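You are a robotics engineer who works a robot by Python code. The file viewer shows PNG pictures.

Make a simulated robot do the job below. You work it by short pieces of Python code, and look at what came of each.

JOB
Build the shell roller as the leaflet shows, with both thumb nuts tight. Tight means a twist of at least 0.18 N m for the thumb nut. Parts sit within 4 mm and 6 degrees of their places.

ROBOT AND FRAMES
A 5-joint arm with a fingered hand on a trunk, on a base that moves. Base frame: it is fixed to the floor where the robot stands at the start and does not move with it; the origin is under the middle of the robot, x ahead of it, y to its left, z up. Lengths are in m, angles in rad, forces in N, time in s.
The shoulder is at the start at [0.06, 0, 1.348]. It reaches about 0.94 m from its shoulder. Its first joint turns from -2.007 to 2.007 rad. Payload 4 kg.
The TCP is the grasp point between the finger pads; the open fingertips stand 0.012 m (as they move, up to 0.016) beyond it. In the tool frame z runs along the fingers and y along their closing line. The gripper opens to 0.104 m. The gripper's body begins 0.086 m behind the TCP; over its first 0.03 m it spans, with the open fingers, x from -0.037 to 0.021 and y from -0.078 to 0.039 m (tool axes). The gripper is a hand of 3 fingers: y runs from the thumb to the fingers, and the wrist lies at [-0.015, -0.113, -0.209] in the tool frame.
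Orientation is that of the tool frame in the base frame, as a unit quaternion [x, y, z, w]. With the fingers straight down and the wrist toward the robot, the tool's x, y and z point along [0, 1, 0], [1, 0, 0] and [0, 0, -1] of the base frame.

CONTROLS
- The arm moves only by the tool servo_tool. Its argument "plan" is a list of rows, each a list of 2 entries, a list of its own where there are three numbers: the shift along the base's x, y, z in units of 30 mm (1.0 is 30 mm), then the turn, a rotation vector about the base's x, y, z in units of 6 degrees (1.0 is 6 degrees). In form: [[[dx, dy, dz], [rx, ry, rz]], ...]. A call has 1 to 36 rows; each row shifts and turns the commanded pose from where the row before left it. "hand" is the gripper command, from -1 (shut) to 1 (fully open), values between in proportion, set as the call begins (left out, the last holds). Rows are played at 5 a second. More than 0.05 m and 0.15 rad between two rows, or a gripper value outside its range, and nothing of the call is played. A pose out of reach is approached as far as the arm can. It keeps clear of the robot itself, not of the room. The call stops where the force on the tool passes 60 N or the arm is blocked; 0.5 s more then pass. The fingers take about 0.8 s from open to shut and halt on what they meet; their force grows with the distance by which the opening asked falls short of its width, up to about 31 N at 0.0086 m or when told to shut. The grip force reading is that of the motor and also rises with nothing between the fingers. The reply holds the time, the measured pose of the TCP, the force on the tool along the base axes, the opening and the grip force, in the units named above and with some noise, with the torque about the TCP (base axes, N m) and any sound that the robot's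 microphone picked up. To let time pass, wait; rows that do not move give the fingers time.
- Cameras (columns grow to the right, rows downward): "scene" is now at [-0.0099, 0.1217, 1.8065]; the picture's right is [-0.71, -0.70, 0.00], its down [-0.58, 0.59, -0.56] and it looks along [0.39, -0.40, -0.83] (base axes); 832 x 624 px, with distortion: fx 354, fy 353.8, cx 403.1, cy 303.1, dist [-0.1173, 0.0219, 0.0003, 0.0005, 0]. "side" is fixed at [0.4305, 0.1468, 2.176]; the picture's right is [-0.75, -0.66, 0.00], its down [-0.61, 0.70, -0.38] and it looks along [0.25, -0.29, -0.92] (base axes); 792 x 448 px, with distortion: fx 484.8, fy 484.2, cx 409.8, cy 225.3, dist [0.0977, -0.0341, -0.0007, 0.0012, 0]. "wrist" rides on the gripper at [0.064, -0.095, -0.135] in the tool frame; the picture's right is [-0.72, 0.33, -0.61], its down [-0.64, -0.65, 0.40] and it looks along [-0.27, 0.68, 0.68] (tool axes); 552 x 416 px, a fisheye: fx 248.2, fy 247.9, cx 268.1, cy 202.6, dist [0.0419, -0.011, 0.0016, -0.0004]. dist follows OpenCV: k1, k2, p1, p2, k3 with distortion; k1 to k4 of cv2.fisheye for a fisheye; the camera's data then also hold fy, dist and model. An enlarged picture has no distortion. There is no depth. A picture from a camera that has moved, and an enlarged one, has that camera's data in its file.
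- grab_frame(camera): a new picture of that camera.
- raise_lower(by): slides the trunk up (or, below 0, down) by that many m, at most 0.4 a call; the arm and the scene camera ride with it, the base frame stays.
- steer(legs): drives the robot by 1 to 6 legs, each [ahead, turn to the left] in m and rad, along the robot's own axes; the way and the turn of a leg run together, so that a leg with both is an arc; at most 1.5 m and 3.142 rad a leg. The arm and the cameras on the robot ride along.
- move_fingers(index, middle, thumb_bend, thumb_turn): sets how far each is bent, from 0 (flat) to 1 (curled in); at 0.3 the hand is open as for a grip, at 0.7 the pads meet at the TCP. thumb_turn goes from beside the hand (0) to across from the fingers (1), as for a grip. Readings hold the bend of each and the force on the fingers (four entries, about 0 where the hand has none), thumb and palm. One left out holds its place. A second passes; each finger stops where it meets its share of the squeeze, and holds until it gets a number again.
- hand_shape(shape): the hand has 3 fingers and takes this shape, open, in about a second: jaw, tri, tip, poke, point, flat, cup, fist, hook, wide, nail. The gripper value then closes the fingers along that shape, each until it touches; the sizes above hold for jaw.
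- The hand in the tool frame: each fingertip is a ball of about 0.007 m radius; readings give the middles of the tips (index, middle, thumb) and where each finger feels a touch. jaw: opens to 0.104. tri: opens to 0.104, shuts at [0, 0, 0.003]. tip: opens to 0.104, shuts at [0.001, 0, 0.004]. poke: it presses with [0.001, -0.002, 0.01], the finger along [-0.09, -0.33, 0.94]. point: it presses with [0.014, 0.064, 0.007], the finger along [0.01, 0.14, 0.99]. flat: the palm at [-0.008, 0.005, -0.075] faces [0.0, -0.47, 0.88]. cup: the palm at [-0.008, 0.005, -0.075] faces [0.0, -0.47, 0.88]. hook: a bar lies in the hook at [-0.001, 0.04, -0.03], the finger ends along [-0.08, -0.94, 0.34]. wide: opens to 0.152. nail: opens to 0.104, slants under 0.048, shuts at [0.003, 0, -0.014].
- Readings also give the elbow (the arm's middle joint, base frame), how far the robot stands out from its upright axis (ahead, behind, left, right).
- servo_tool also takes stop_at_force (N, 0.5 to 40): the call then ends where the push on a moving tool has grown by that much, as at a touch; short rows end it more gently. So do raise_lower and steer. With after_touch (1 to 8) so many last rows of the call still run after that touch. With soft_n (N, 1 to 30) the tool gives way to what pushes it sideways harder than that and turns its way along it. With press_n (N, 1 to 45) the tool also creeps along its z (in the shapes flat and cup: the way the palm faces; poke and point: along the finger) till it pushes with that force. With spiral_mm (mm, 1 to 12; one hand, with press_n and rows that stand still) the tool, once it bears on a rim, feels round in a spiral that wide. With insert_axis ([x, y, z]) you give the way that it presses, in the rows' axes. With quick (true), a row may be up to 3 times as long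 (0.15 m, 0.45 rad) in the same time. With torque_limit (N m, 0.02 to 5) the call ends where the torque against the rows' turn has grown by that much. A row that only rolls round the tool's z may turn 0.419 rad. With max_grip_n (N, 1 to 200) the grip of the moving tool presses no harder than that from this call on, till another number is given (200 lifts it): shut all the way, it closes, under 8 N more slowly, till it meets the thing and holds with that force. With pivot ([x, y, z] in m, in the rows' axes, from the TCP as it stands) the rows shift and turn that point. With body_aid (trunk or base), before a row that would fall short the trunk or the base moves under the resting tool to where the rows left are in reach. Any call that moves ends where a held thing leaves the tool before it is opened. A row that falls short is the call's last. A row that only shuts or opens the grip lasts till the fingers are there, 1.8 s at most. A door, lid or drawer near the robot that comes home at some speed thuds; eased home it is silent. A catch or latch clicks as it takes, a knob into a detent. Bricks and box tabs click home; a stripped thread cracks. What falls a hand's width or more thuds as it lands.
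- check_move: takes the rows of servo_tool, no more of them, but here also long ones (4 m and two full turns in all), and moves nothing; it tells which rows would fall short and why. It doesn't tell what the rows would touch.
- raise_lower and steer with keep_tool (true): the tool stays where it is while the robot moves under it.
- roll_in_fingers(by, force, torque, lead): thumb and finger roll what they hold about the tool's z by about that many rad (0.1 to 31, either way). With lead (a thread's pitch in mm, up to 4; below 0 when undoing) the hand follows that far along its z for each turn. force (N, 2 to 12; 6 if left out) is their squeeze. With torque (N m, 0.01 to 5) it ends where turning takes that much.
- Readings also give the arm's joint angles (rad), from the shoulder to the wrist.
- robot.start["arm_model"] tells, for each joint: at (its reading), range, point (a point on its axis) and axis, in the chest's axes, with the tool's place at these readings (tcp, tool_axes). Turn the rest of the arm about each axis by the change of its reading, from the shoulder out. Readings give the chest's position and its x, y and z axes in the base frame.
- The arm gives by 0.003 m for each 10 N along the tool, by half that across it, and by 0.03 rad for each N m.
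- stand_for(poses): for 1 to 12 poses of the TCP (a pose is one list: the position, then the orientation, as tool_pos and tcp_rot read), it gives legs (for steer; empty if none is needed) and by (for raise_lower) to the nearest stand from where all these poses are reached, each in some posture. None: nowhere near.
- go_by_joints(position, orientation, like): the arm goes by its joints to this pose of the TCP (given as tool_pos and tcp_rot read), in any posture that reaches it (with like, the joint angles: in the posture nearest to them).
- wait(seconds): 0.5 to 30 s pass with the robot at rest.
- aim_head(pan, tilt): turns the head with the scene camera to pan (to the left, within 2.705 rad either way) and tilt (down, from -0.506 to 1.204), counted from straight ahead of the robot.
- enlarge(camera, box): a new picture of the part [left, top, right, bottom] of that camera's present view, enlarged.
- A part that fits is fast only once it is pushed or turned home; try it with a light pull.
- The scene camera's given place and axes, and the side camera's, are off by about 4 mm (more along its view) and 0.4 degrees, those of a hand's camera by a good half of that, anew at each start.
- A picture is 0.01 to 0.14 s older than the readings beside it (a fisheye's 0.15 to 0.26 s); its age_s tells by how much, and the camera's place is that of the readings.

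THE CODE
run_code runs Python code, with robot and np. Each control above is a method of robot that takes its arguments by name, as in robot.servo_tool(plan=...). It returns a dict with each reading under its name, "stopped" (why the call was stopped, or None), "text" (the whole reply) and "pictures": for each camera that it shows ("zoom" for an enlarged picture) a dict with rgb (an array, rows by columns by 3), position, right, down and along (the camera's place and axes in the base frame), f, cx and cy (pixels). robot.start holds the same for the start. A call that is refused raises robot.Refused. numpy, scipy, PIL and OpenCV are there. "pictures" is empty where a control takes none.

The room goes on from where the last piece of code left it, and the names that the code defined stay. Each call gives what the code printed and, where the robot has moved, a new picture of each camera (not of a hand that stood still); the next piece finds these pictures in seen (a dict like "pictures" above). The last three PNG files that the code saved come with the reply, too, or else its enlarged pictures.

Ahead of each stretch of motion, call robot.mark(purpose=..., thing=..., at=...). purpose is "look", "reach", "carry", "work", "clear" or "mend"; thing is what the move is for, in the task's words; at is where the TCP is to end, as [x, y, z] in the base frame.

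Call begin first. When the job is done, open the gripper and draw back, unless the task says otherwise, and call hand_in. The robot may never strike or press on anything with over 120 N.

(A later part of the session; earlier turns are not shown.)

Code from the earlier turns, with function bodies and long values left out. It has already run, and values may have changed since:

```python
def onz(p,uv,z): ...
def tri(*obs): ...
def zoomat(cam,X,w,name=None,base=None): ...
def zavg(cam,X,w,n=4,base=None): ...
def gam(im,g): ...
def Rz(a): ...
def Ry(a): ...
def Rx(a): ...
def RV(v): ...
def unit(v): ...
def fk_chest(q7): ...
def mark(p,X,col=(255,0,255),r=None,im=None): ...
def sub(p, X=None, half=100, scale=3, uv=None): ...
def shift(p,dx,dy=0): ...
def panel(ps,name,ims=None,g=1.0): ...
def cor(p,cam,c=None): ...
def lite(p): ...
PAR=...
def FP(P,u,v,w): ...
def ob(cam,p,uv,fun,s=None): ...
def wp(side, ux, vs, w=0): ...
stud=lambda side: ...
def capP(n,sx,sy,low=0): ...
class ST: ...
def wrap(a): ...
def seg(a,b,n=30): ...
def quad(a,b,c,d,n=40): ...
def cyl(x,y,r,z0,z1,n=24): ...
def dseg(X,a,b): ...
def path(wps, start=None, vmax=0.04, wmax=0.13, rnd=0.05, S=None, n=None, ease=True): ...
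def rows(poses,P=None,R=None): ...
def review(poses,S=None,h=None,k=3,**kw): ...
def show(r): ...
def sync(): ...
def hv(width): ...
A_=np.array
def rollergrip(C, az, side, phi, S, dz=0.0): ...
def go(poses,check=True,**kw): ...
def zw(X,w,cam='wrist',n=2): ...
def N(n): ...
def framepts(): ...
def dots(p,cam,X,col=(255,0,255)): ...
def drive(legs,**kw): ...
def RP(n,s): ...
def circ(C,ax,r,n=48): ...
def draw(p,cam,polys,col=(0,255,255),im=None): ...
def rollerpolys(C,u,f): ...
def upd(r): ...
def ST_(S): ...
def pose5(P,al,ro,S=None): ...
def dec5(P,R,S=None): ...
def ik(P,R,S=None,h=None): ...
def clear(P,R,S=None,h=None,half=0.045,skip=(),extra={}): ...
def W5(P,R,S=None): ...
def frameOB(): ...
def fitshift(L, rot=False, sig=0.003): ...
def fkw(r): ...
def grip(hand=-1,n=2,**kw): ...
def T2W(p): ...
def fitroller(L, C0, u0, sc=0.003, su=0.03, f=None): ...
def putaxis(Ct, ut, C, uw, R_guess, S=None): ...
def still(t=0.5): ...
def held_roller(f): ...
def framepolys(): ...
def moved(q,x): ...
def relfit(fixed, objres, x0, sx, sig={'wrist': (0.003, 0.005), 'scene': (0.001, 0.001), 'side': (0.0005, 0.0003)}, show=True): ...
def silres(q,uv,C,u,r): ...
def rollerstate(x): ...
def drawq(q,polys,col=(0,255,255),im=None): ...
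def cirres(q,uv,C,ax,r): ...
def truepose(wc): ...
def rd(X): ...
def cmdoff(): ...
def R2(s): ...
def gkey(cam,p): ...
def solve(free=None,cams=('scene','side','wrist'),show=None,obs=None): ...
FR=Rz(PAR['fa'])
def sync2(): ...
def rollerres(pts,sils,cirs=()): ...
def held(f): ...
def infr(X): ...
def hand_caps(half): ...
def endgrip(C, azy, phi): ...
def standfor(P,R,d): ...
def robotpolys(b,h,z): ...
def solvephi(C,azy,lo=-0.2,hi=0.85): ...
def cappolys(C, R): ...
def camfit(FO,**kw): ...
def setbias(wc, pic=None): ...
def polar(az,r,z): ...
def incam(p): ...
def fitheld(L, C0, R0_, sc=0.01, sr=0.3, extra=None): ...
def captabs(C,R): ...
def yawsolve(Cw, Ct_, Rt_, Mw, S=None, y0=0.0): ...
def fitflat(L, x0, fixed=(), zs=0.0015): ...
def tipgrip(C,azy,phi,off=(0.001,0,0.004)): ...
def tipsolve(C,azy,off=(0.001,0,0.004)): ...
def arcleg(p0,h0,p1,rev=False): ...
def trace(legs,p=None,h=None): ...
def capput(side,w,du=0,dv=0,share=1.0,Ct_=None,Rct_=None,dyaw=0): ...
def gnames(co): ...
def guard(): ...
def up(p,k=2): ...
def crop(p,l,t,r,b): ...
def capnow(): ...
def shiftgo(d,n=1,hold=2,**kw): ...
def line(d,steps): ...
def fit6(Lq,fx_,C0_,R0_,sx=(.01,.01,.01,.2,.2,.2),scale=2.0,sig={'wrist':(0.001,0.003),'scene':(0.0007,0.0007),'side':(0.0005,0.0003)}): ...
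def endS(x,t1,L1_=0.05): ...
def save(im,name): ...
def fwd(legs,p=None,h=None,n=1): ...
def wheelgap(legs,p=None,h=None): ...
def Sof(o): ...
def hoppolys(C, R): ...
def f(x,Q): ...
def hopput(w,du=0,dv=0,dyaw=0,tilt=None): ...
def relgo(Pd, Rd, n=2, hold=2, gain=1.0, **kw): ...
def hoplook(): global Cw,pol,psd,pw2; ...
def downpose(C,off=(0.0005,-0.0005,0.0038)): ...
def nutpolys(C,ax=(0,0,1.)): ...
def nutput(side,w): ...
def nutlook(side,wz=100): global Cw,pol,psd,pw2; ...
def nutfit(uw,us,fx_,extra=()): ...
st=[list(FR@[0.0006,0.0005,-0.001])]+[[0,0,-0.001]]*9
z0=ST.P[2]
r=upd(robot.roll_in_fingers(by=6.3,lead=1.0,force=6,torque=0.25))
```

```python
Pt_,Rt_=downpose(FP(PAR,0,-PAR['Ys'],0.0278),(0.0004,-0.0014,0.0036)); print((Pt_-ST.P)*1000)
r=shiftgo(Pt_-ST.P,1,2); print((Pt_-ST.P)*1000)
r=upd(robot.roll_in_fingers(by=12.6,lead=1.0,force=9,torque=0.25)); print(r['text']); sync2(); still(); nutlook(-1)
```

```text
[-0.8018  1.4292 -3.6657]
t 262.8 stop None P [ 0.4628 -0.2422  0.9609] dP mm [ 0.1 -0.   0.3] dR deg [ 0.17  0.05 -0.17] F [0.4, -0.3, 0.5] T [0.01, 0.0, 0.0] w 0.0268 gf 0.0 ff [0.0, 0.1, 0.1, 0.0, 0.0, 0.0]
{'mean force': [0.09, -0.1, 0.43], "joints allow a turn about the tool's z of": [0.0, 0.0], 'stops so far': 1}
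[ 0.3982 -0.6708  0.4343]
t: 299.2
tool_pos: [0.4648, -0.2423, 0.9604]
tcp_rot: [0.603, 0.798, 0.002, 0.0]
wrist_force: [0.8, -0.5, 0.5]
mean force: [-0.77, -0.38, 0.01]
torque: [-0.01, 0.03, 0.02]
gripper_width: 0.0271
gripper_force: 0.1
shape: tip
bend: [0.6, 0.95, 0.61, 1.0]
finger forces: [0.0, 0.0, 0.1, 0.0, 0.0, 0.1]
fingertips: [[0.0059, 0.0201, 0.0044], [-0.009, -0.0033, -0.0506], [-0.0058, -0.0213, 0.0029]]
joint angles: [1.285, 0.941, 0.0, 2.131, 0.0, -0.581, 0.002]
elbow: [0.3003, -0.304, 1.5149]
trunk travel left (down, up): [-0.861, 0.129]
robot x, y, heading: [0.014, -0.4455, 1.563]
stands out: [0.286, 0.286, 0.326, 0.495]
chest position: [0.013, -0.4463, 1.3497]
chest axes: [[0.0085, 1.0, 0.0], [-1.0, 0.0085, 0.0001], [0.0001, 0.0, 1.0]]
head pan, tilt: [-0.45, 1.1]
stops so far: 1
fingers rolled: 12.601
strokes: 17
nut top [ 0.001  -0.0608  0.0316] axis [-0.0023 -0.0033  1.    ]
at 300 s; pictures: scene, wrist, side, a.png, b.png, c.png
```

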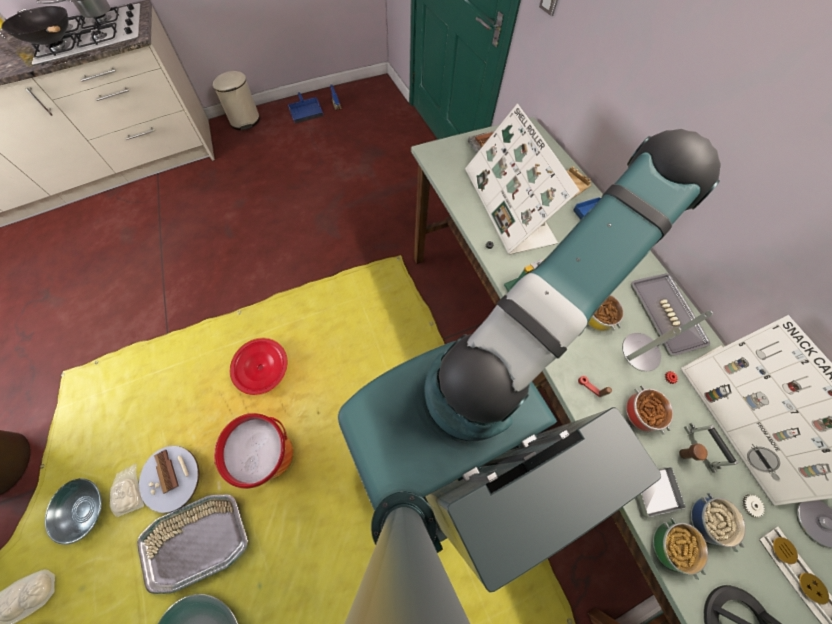

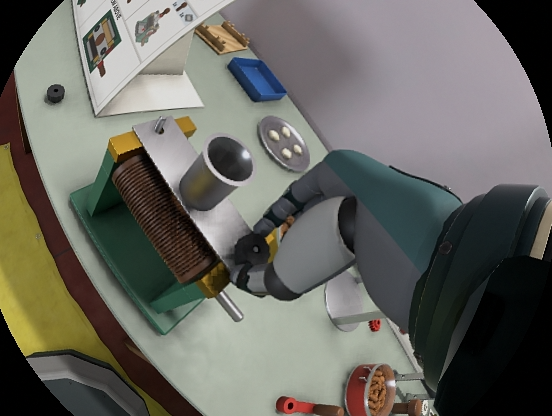

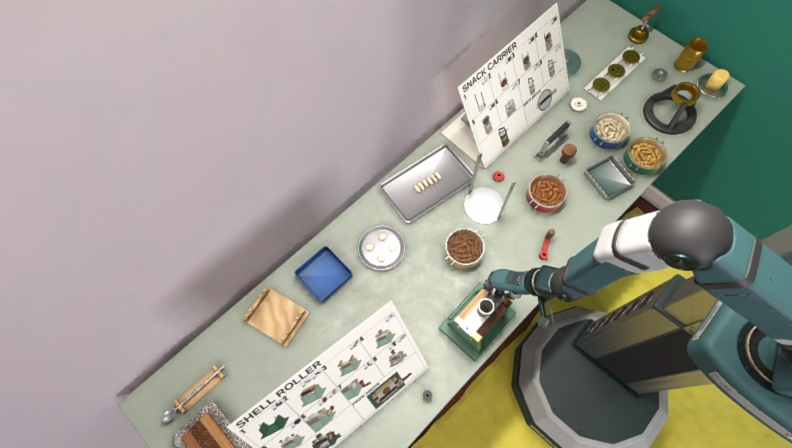

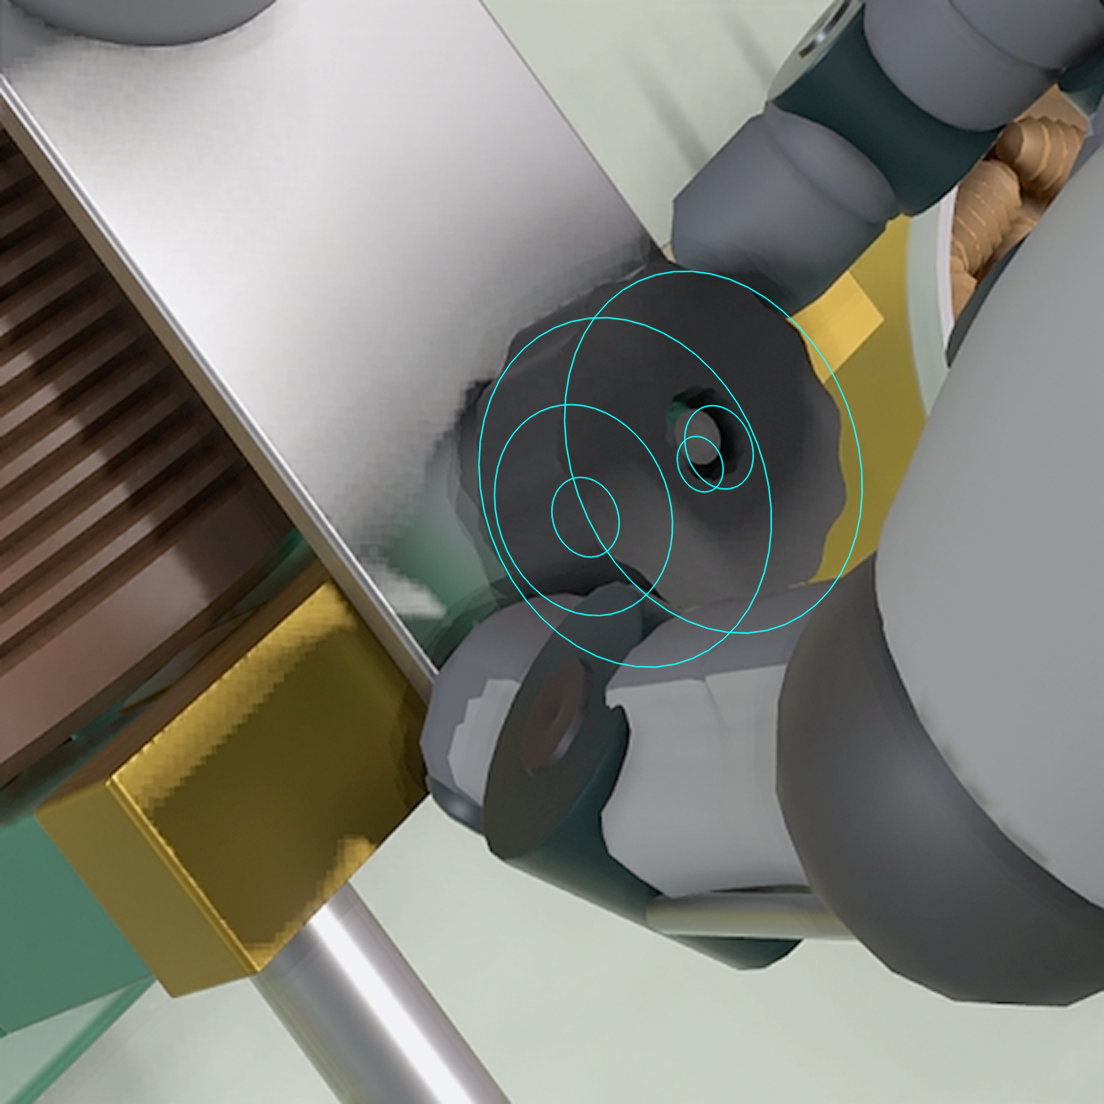

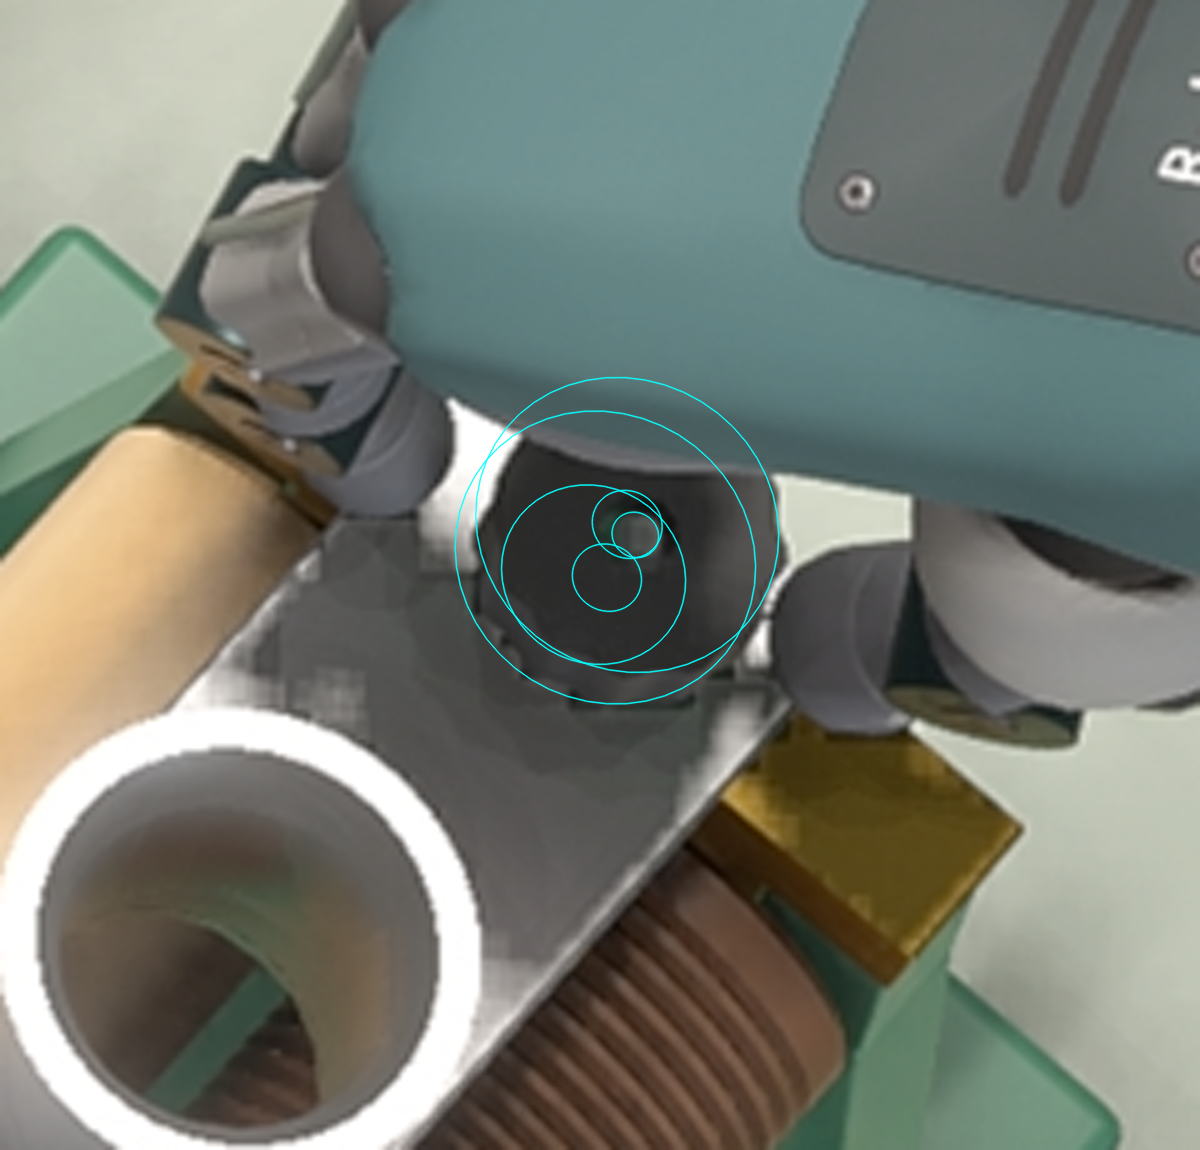

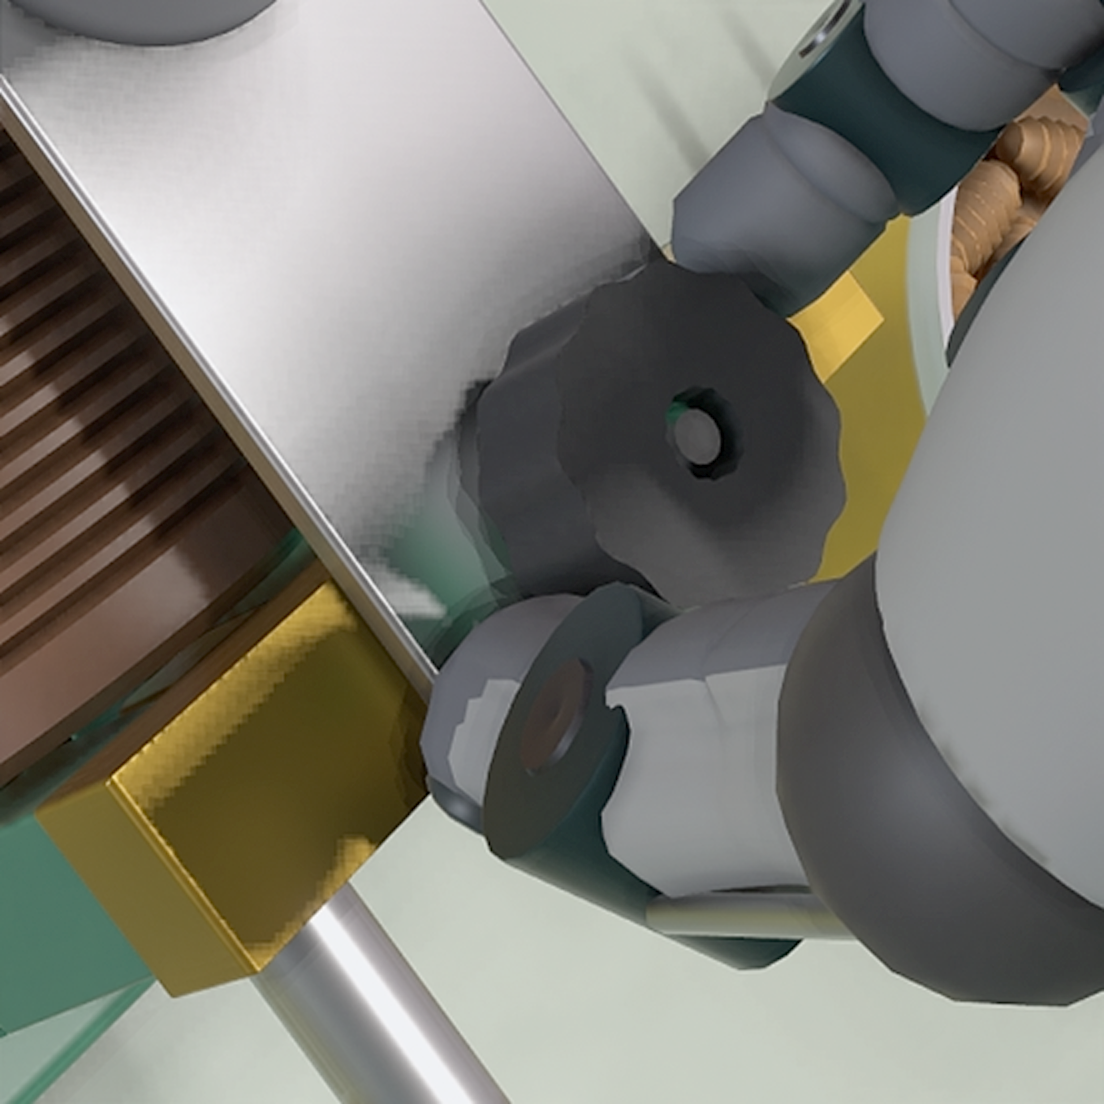

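```python
r=upd(robot.roll_in_fingers(by=6.3,lead=1.0,force=12,torque=0.25)); print(r['text']); sync2(); still(); nutlook(-1)
```

```text
t: 318.3
tool_pos: [0.4627, -0.2436, 0.9567]
tcp_rot: [0.602, 0.798, 0.003, 0.002]
wrist_force: [1.5, -0.3, 6.0]
mean force: [0.39, 0.87, 3.84]
torque: [0.05, -0.09, -0.03]
gripper_width: 0.0237
gripper_force: 9.2
shape: tip
bend: [0.6, 1.0, 0.59, 1.0]
finger forces: [12.3, 0.0, 0.0, 0.1, 9.5, 0.0]
fingertips: [[-0.0002, 0.0187, 0.0036], [-0.008, -0.0031, -0.0582], [-0.0003, -0.0217, 0.0031]]
touch: [[0.0019, 0.0199, 0.0127], -, [-0.0043, -0.0225, 0.0109]]
joint angles: [1.285, 0.949, 0.0, 2.128, 0.0, -0.59, 0.002]
elbow: [0.2969, -0.3048, 1.5151]
trunk travel left (down, up): [-0.861, 0.129]
robot x, y, heading: [0.014, -0.4455, 1.563]
stands out: [0.286, 0.286, 0.326, 0.495]
chest position: [0.0127, -0.4466, 1.3498]
chest axes: [[0.0087, 1.0, 0.0002], [-1.0, 0.0087, -0.0001], [-0.0001, -0.0002, 1.0]]
head pan, tilt: [-0.45, 1.1]
stops so far: 1
fingers rolled: 2.513
strokes: 5
stopped: the wrist has no room to roll
nut top [-0.0009 -0.0624  0.0282] axis [-0.0067 -0.0026  1.    ]
at 319 s; pictures: scene, wrist, side, a.png, b.png, c.png
```

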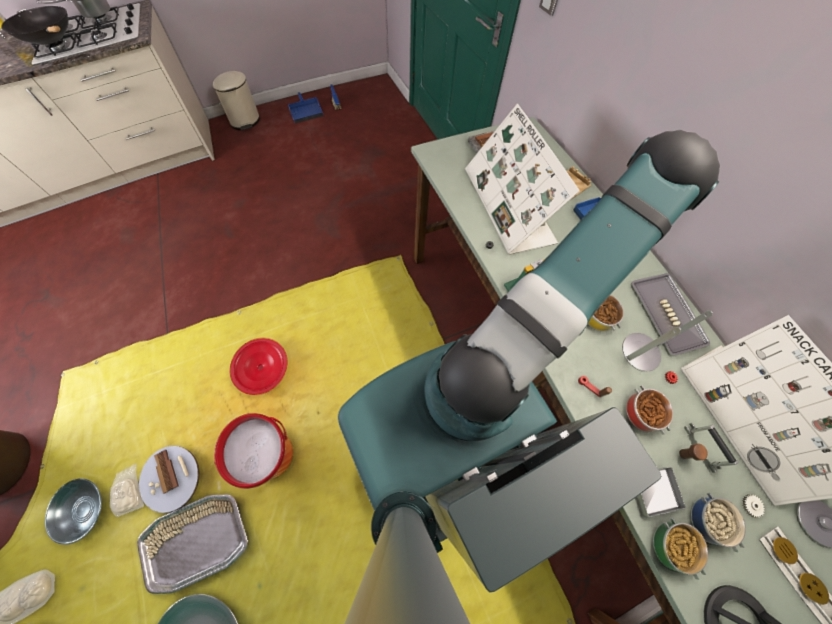

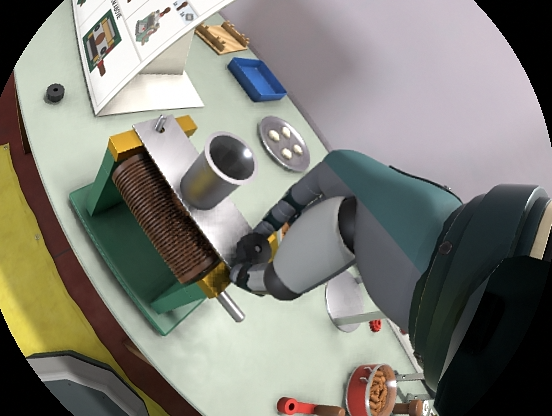

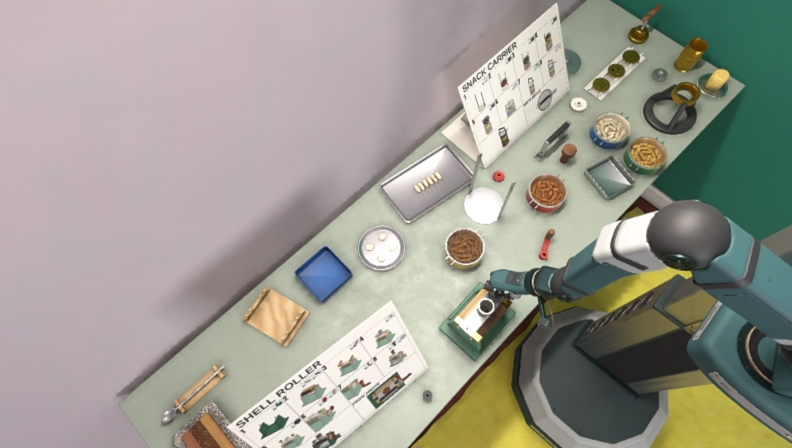

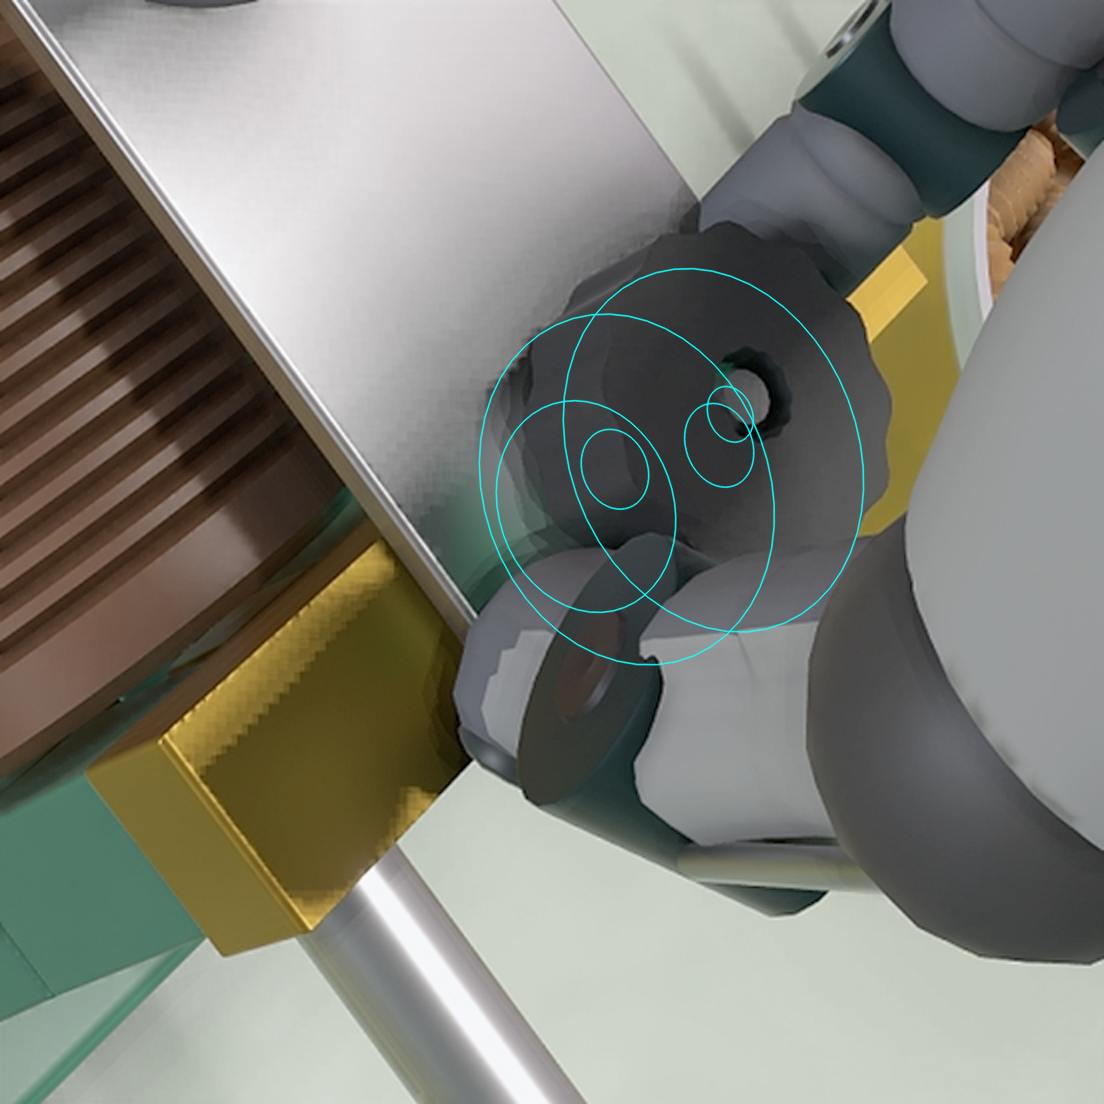

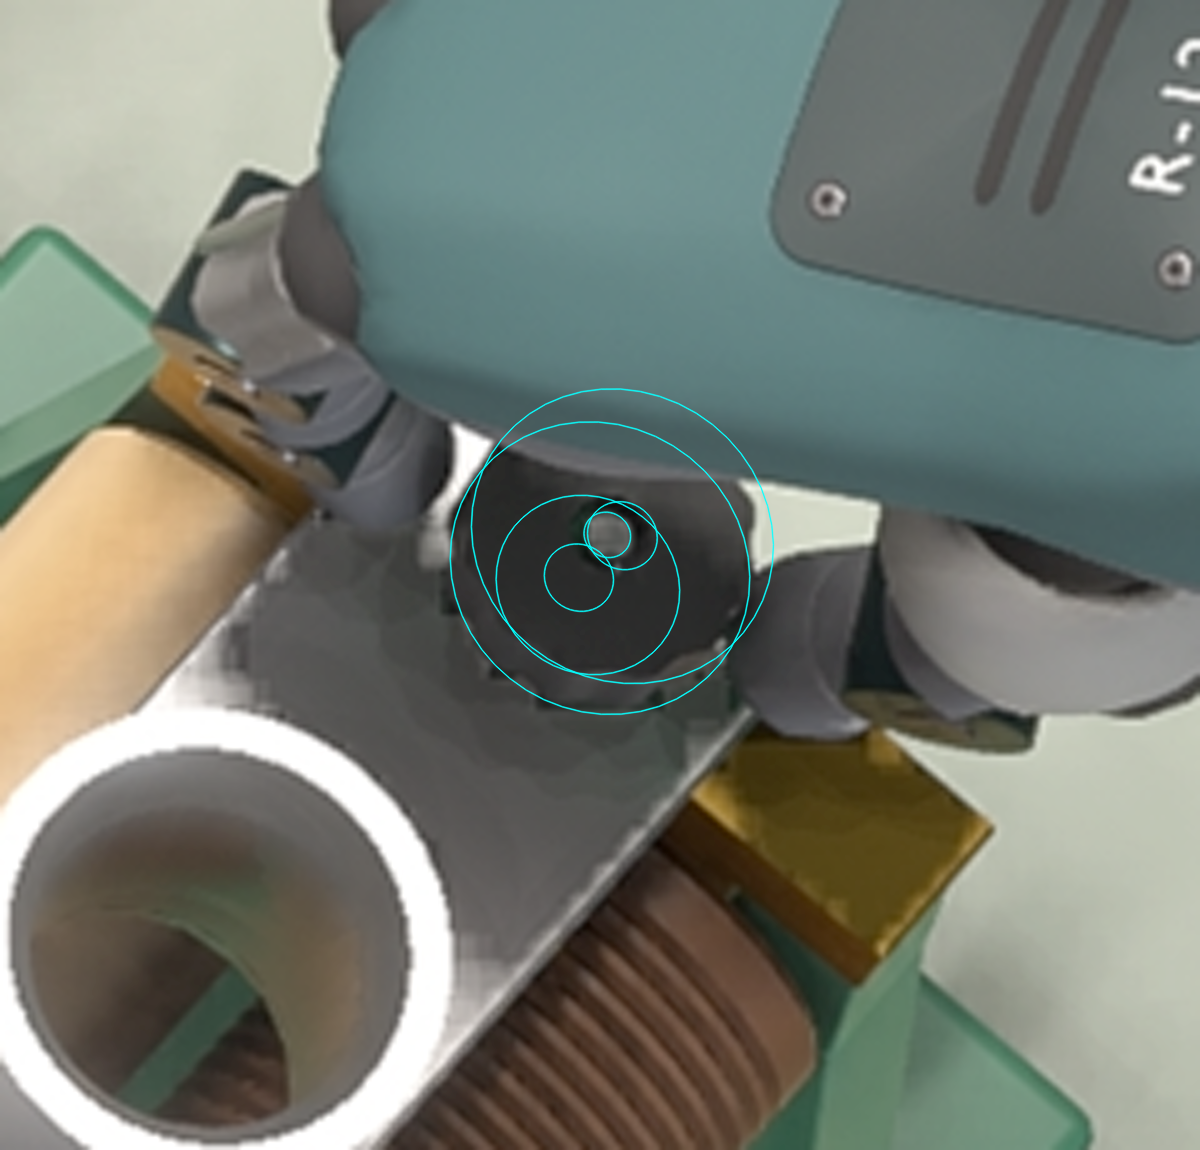

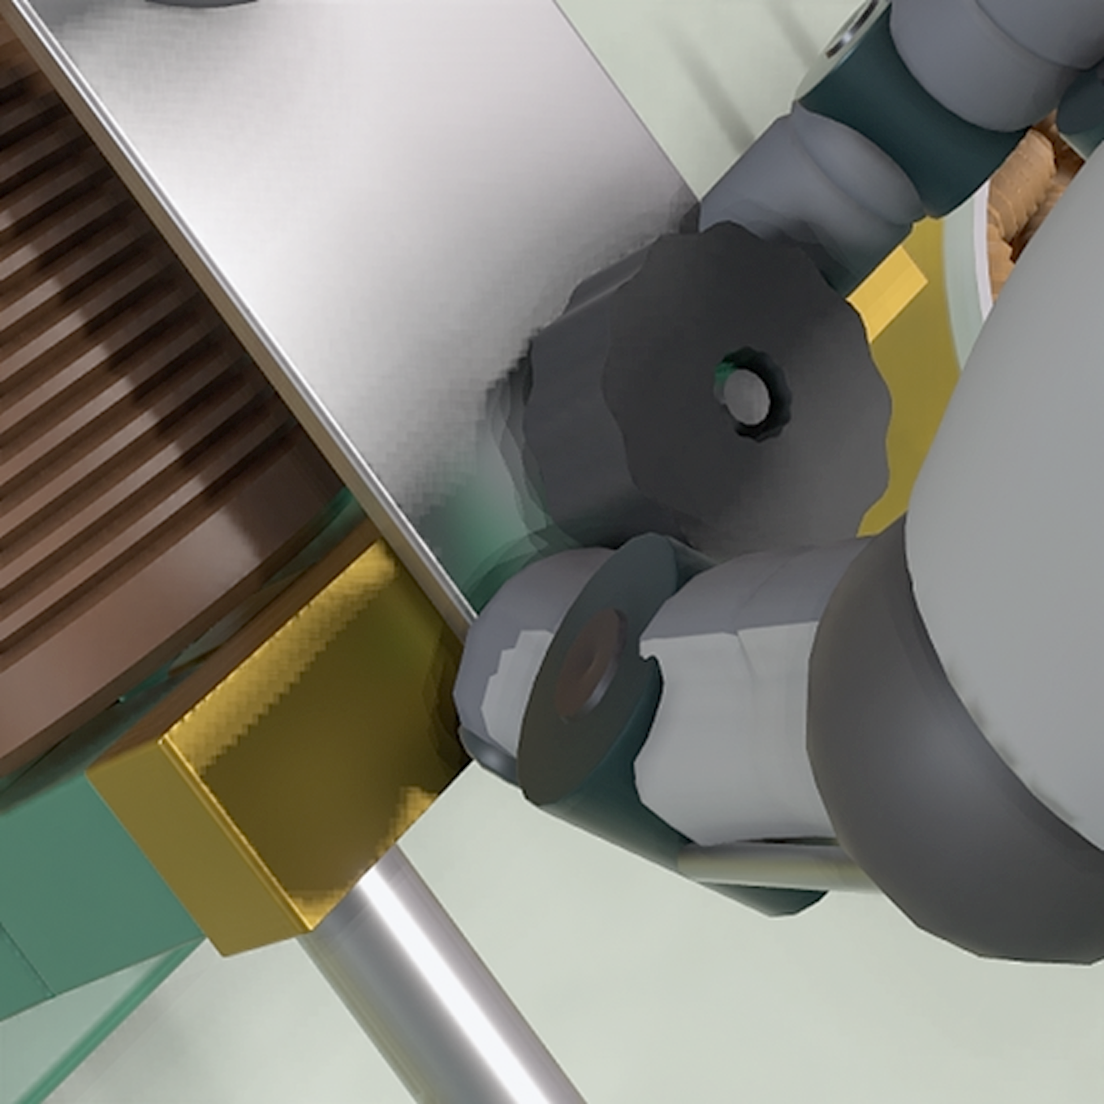

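```python
OFFN=(0.0003,-0.0014,0.0036)
def nutpose(side,dl,w=0.0263):
    C=FP(PAR,0,side*PAR['Ys'],w); az0=np.arctan2(*downpose(C,OFFN)[1][[1,0],1])
    return tipsolve(C,az0+dl,OFFN)[:2]
for dl in (0,-0.2,-0.45): print(dl,clear(*nutpose(-1,dl),half=0.02,skip=('frame',))[:3])
r=grip(hv(0.032),1); sync2()
r=relgo(*nutpose(-1,0.0),1,2); print((ST.P-nutpose(-1,0)[0])*1000)
r=grip(-1,4,max_grip_n=200); print(r['touch'],r['finger forces'])
```

```text
0 [(0.002, 'caps', 'f1t'), (0.027, 'hopper', 'f1'), (0.12, 'pots', 'f2t')]
-0.2 [(0.0, 'caps', 'f2t'), (0.031, 'hopper', 'f1t'), (0.115, 'pots', 'f2')]
-0.45 [(-0.002, 'caps', 'f2t'), (0.036, 'hopper', 'thumb'), (0.11, 'pots', 'f2')]
t 319.8 stop None P [ 0.4638 -0.2421  0.959 ] dP mm [-0.2 -0.1  1.2] dR deg [-0.07 -0.09 -0.  ] F [-0.9, -0.4, -0.5] T [-0.02, -0.02, 0.0] w 0.0322 gf 0.1 ff [0.0, 0.0, 0.1, 0.0, 0.0, 0.0]
{'mean force': [-0.1, -0.04, -1.01], "joints allow a turn about the tool's z of": [0.0, 0.0], 'stops so far': 1}
tips [[0.0003, 0.0229, 0.0039], [-0.0094, -0.0039, -0.0486], [-0.0004, -0.0237, 0.0027]] bend [0.57, 0.93, 0.57, 1.0]
t 320.5 stop None P [ 0.463  -0.242   0.9576] dP mm [-0.1  0.8 -0.9] dR deg [ 0.    0.   -0.02] F [0.1, 0.5, -0.3] T [-0.02, 0.01, -0.01] w 0.0322 gf 0.0 ff [0.1, 0.0, 0.0, 0.0, 0.0, 0.0]
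{'mean force': [-0.39, 0.23, -0.03], "joints allow a turn about the tool's z of": [0.0, 0.0], 'stops so far': 1}
[-0.1705  0.7744 -2.2345]
t 322.4 stop None P [ 0.4623 -0.2432  0.9602] dP mm [-0.8 -0.4  1.7] dR deg [ 0.21 -0.3  -0.02] F [0.9, -2.5, 0.4] T [0.03, -0.24, -0.04] w 0.0186 gf 26.1 ff [25.5, 0.0, 0.0, 0.0, 27.0, 0.0]
{'mean force': [0.71, -1.14, 0.1], 'touch': [[0.002, 0.0215, 0.0124], None, [-0.0004, -0.0141, 0.0027]], "joints allow a turn about the tool's z of": [0.0, 0.0], 'stops so far': 1}
tips [[0.0008, 0.0193, 0.0036], [-0.0084, -0.0037, -0.0579], [-0.001, -0.0181, 0.0024]] bend [0.6, 1.0, 0.62, 1.0]
[[0.002, 0.0215, 0.0124], None, [-0.0004, -0.0141, 0.0027]] [25.5, 0.0, 0.0, 0.0, 27.0, 0.0]
at 322 s; pictures: scene, wrist, side
```

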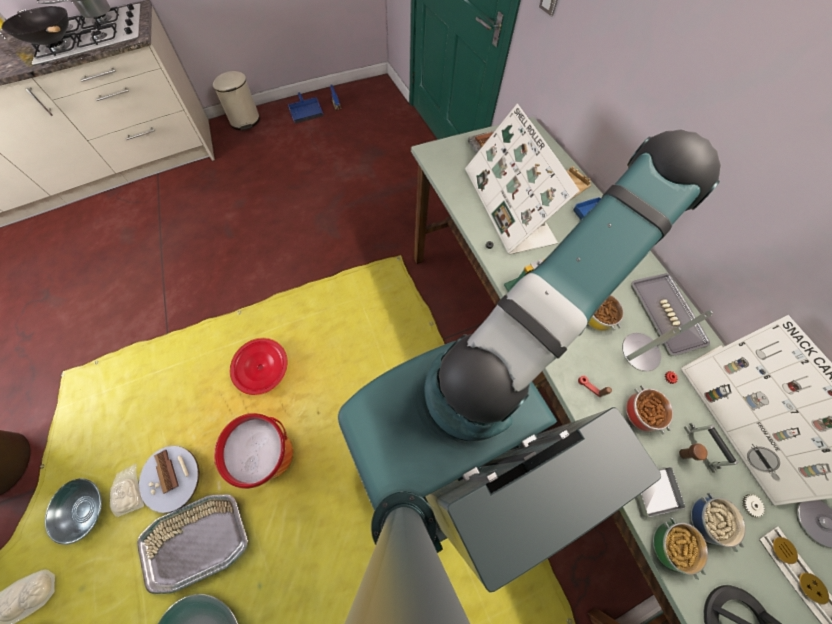

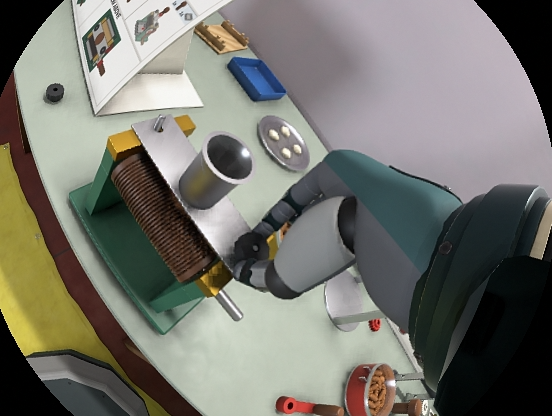

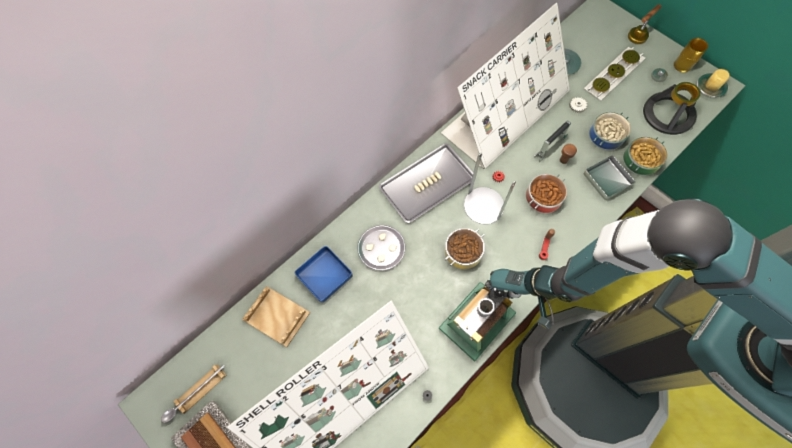

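```python
robot.mark(purpose='mend',thing='first thumb nut',at=(ST.P+[0,0,0.0035]).tolist())
r=grip(hv(0.032),1); 
r=shiftgo(A_([0.0003,0,0.0048]),1,3); print((ST.P-nutpose(-1,0)[0])*1000); nutlook(-1)
```

```text
t 323.7 stop None P [ 0.4632 -0.2424  0.9581] dP mm [ 0.1  0.4 -0.4] dR deg [-0.09  0.07  0.07] F [-0.7, 0.2, -0.6] T [0.01, 0.01, 0.02] w 0.0345 gf 0.0 ff [0.1, 0.1, 0.1, 0.0, 0.0, 0.0]
{'mean force': [0.16, -0.65, 0.47], "joints allow a turn about the tool's z of": [0.0, 0.0], 'stops so far': 1}
tips [[0.0004, 0.0231, 0.0041], [-0.0093, -0.0045, -0.0494], [0.0001, -0.0245, 0.0026]] bend [0.57, 0.94, 0.57, 1.0]
t 324.7 stop None P [ 0.4618 -0.2428  0.964 ] dP mm [-1.6  0.   0.7] dR deg [-0.09  0.07  0.08] F [-0.5, 0.7, 0.6] T [0.02, 0.03, 0.02] w 0.0318 gf 0.1 ff [0.0, 0.1, 0.0, 0.0, 0.0, 0.1]
{'mean force': [-0.16, -0.01, -0.23], "joints allow a turn about the tool's z of": [0.0, 0.0], 'stops so far': 1}
[-1.3705 -0.0257  4.1655]
nut top [-0.0019 -0.0614  0.0353] axis [0.0011 0.0016 1.    ]
at 325 s; pictures: scene, wrist, side, a.png, b.png, c.png
```

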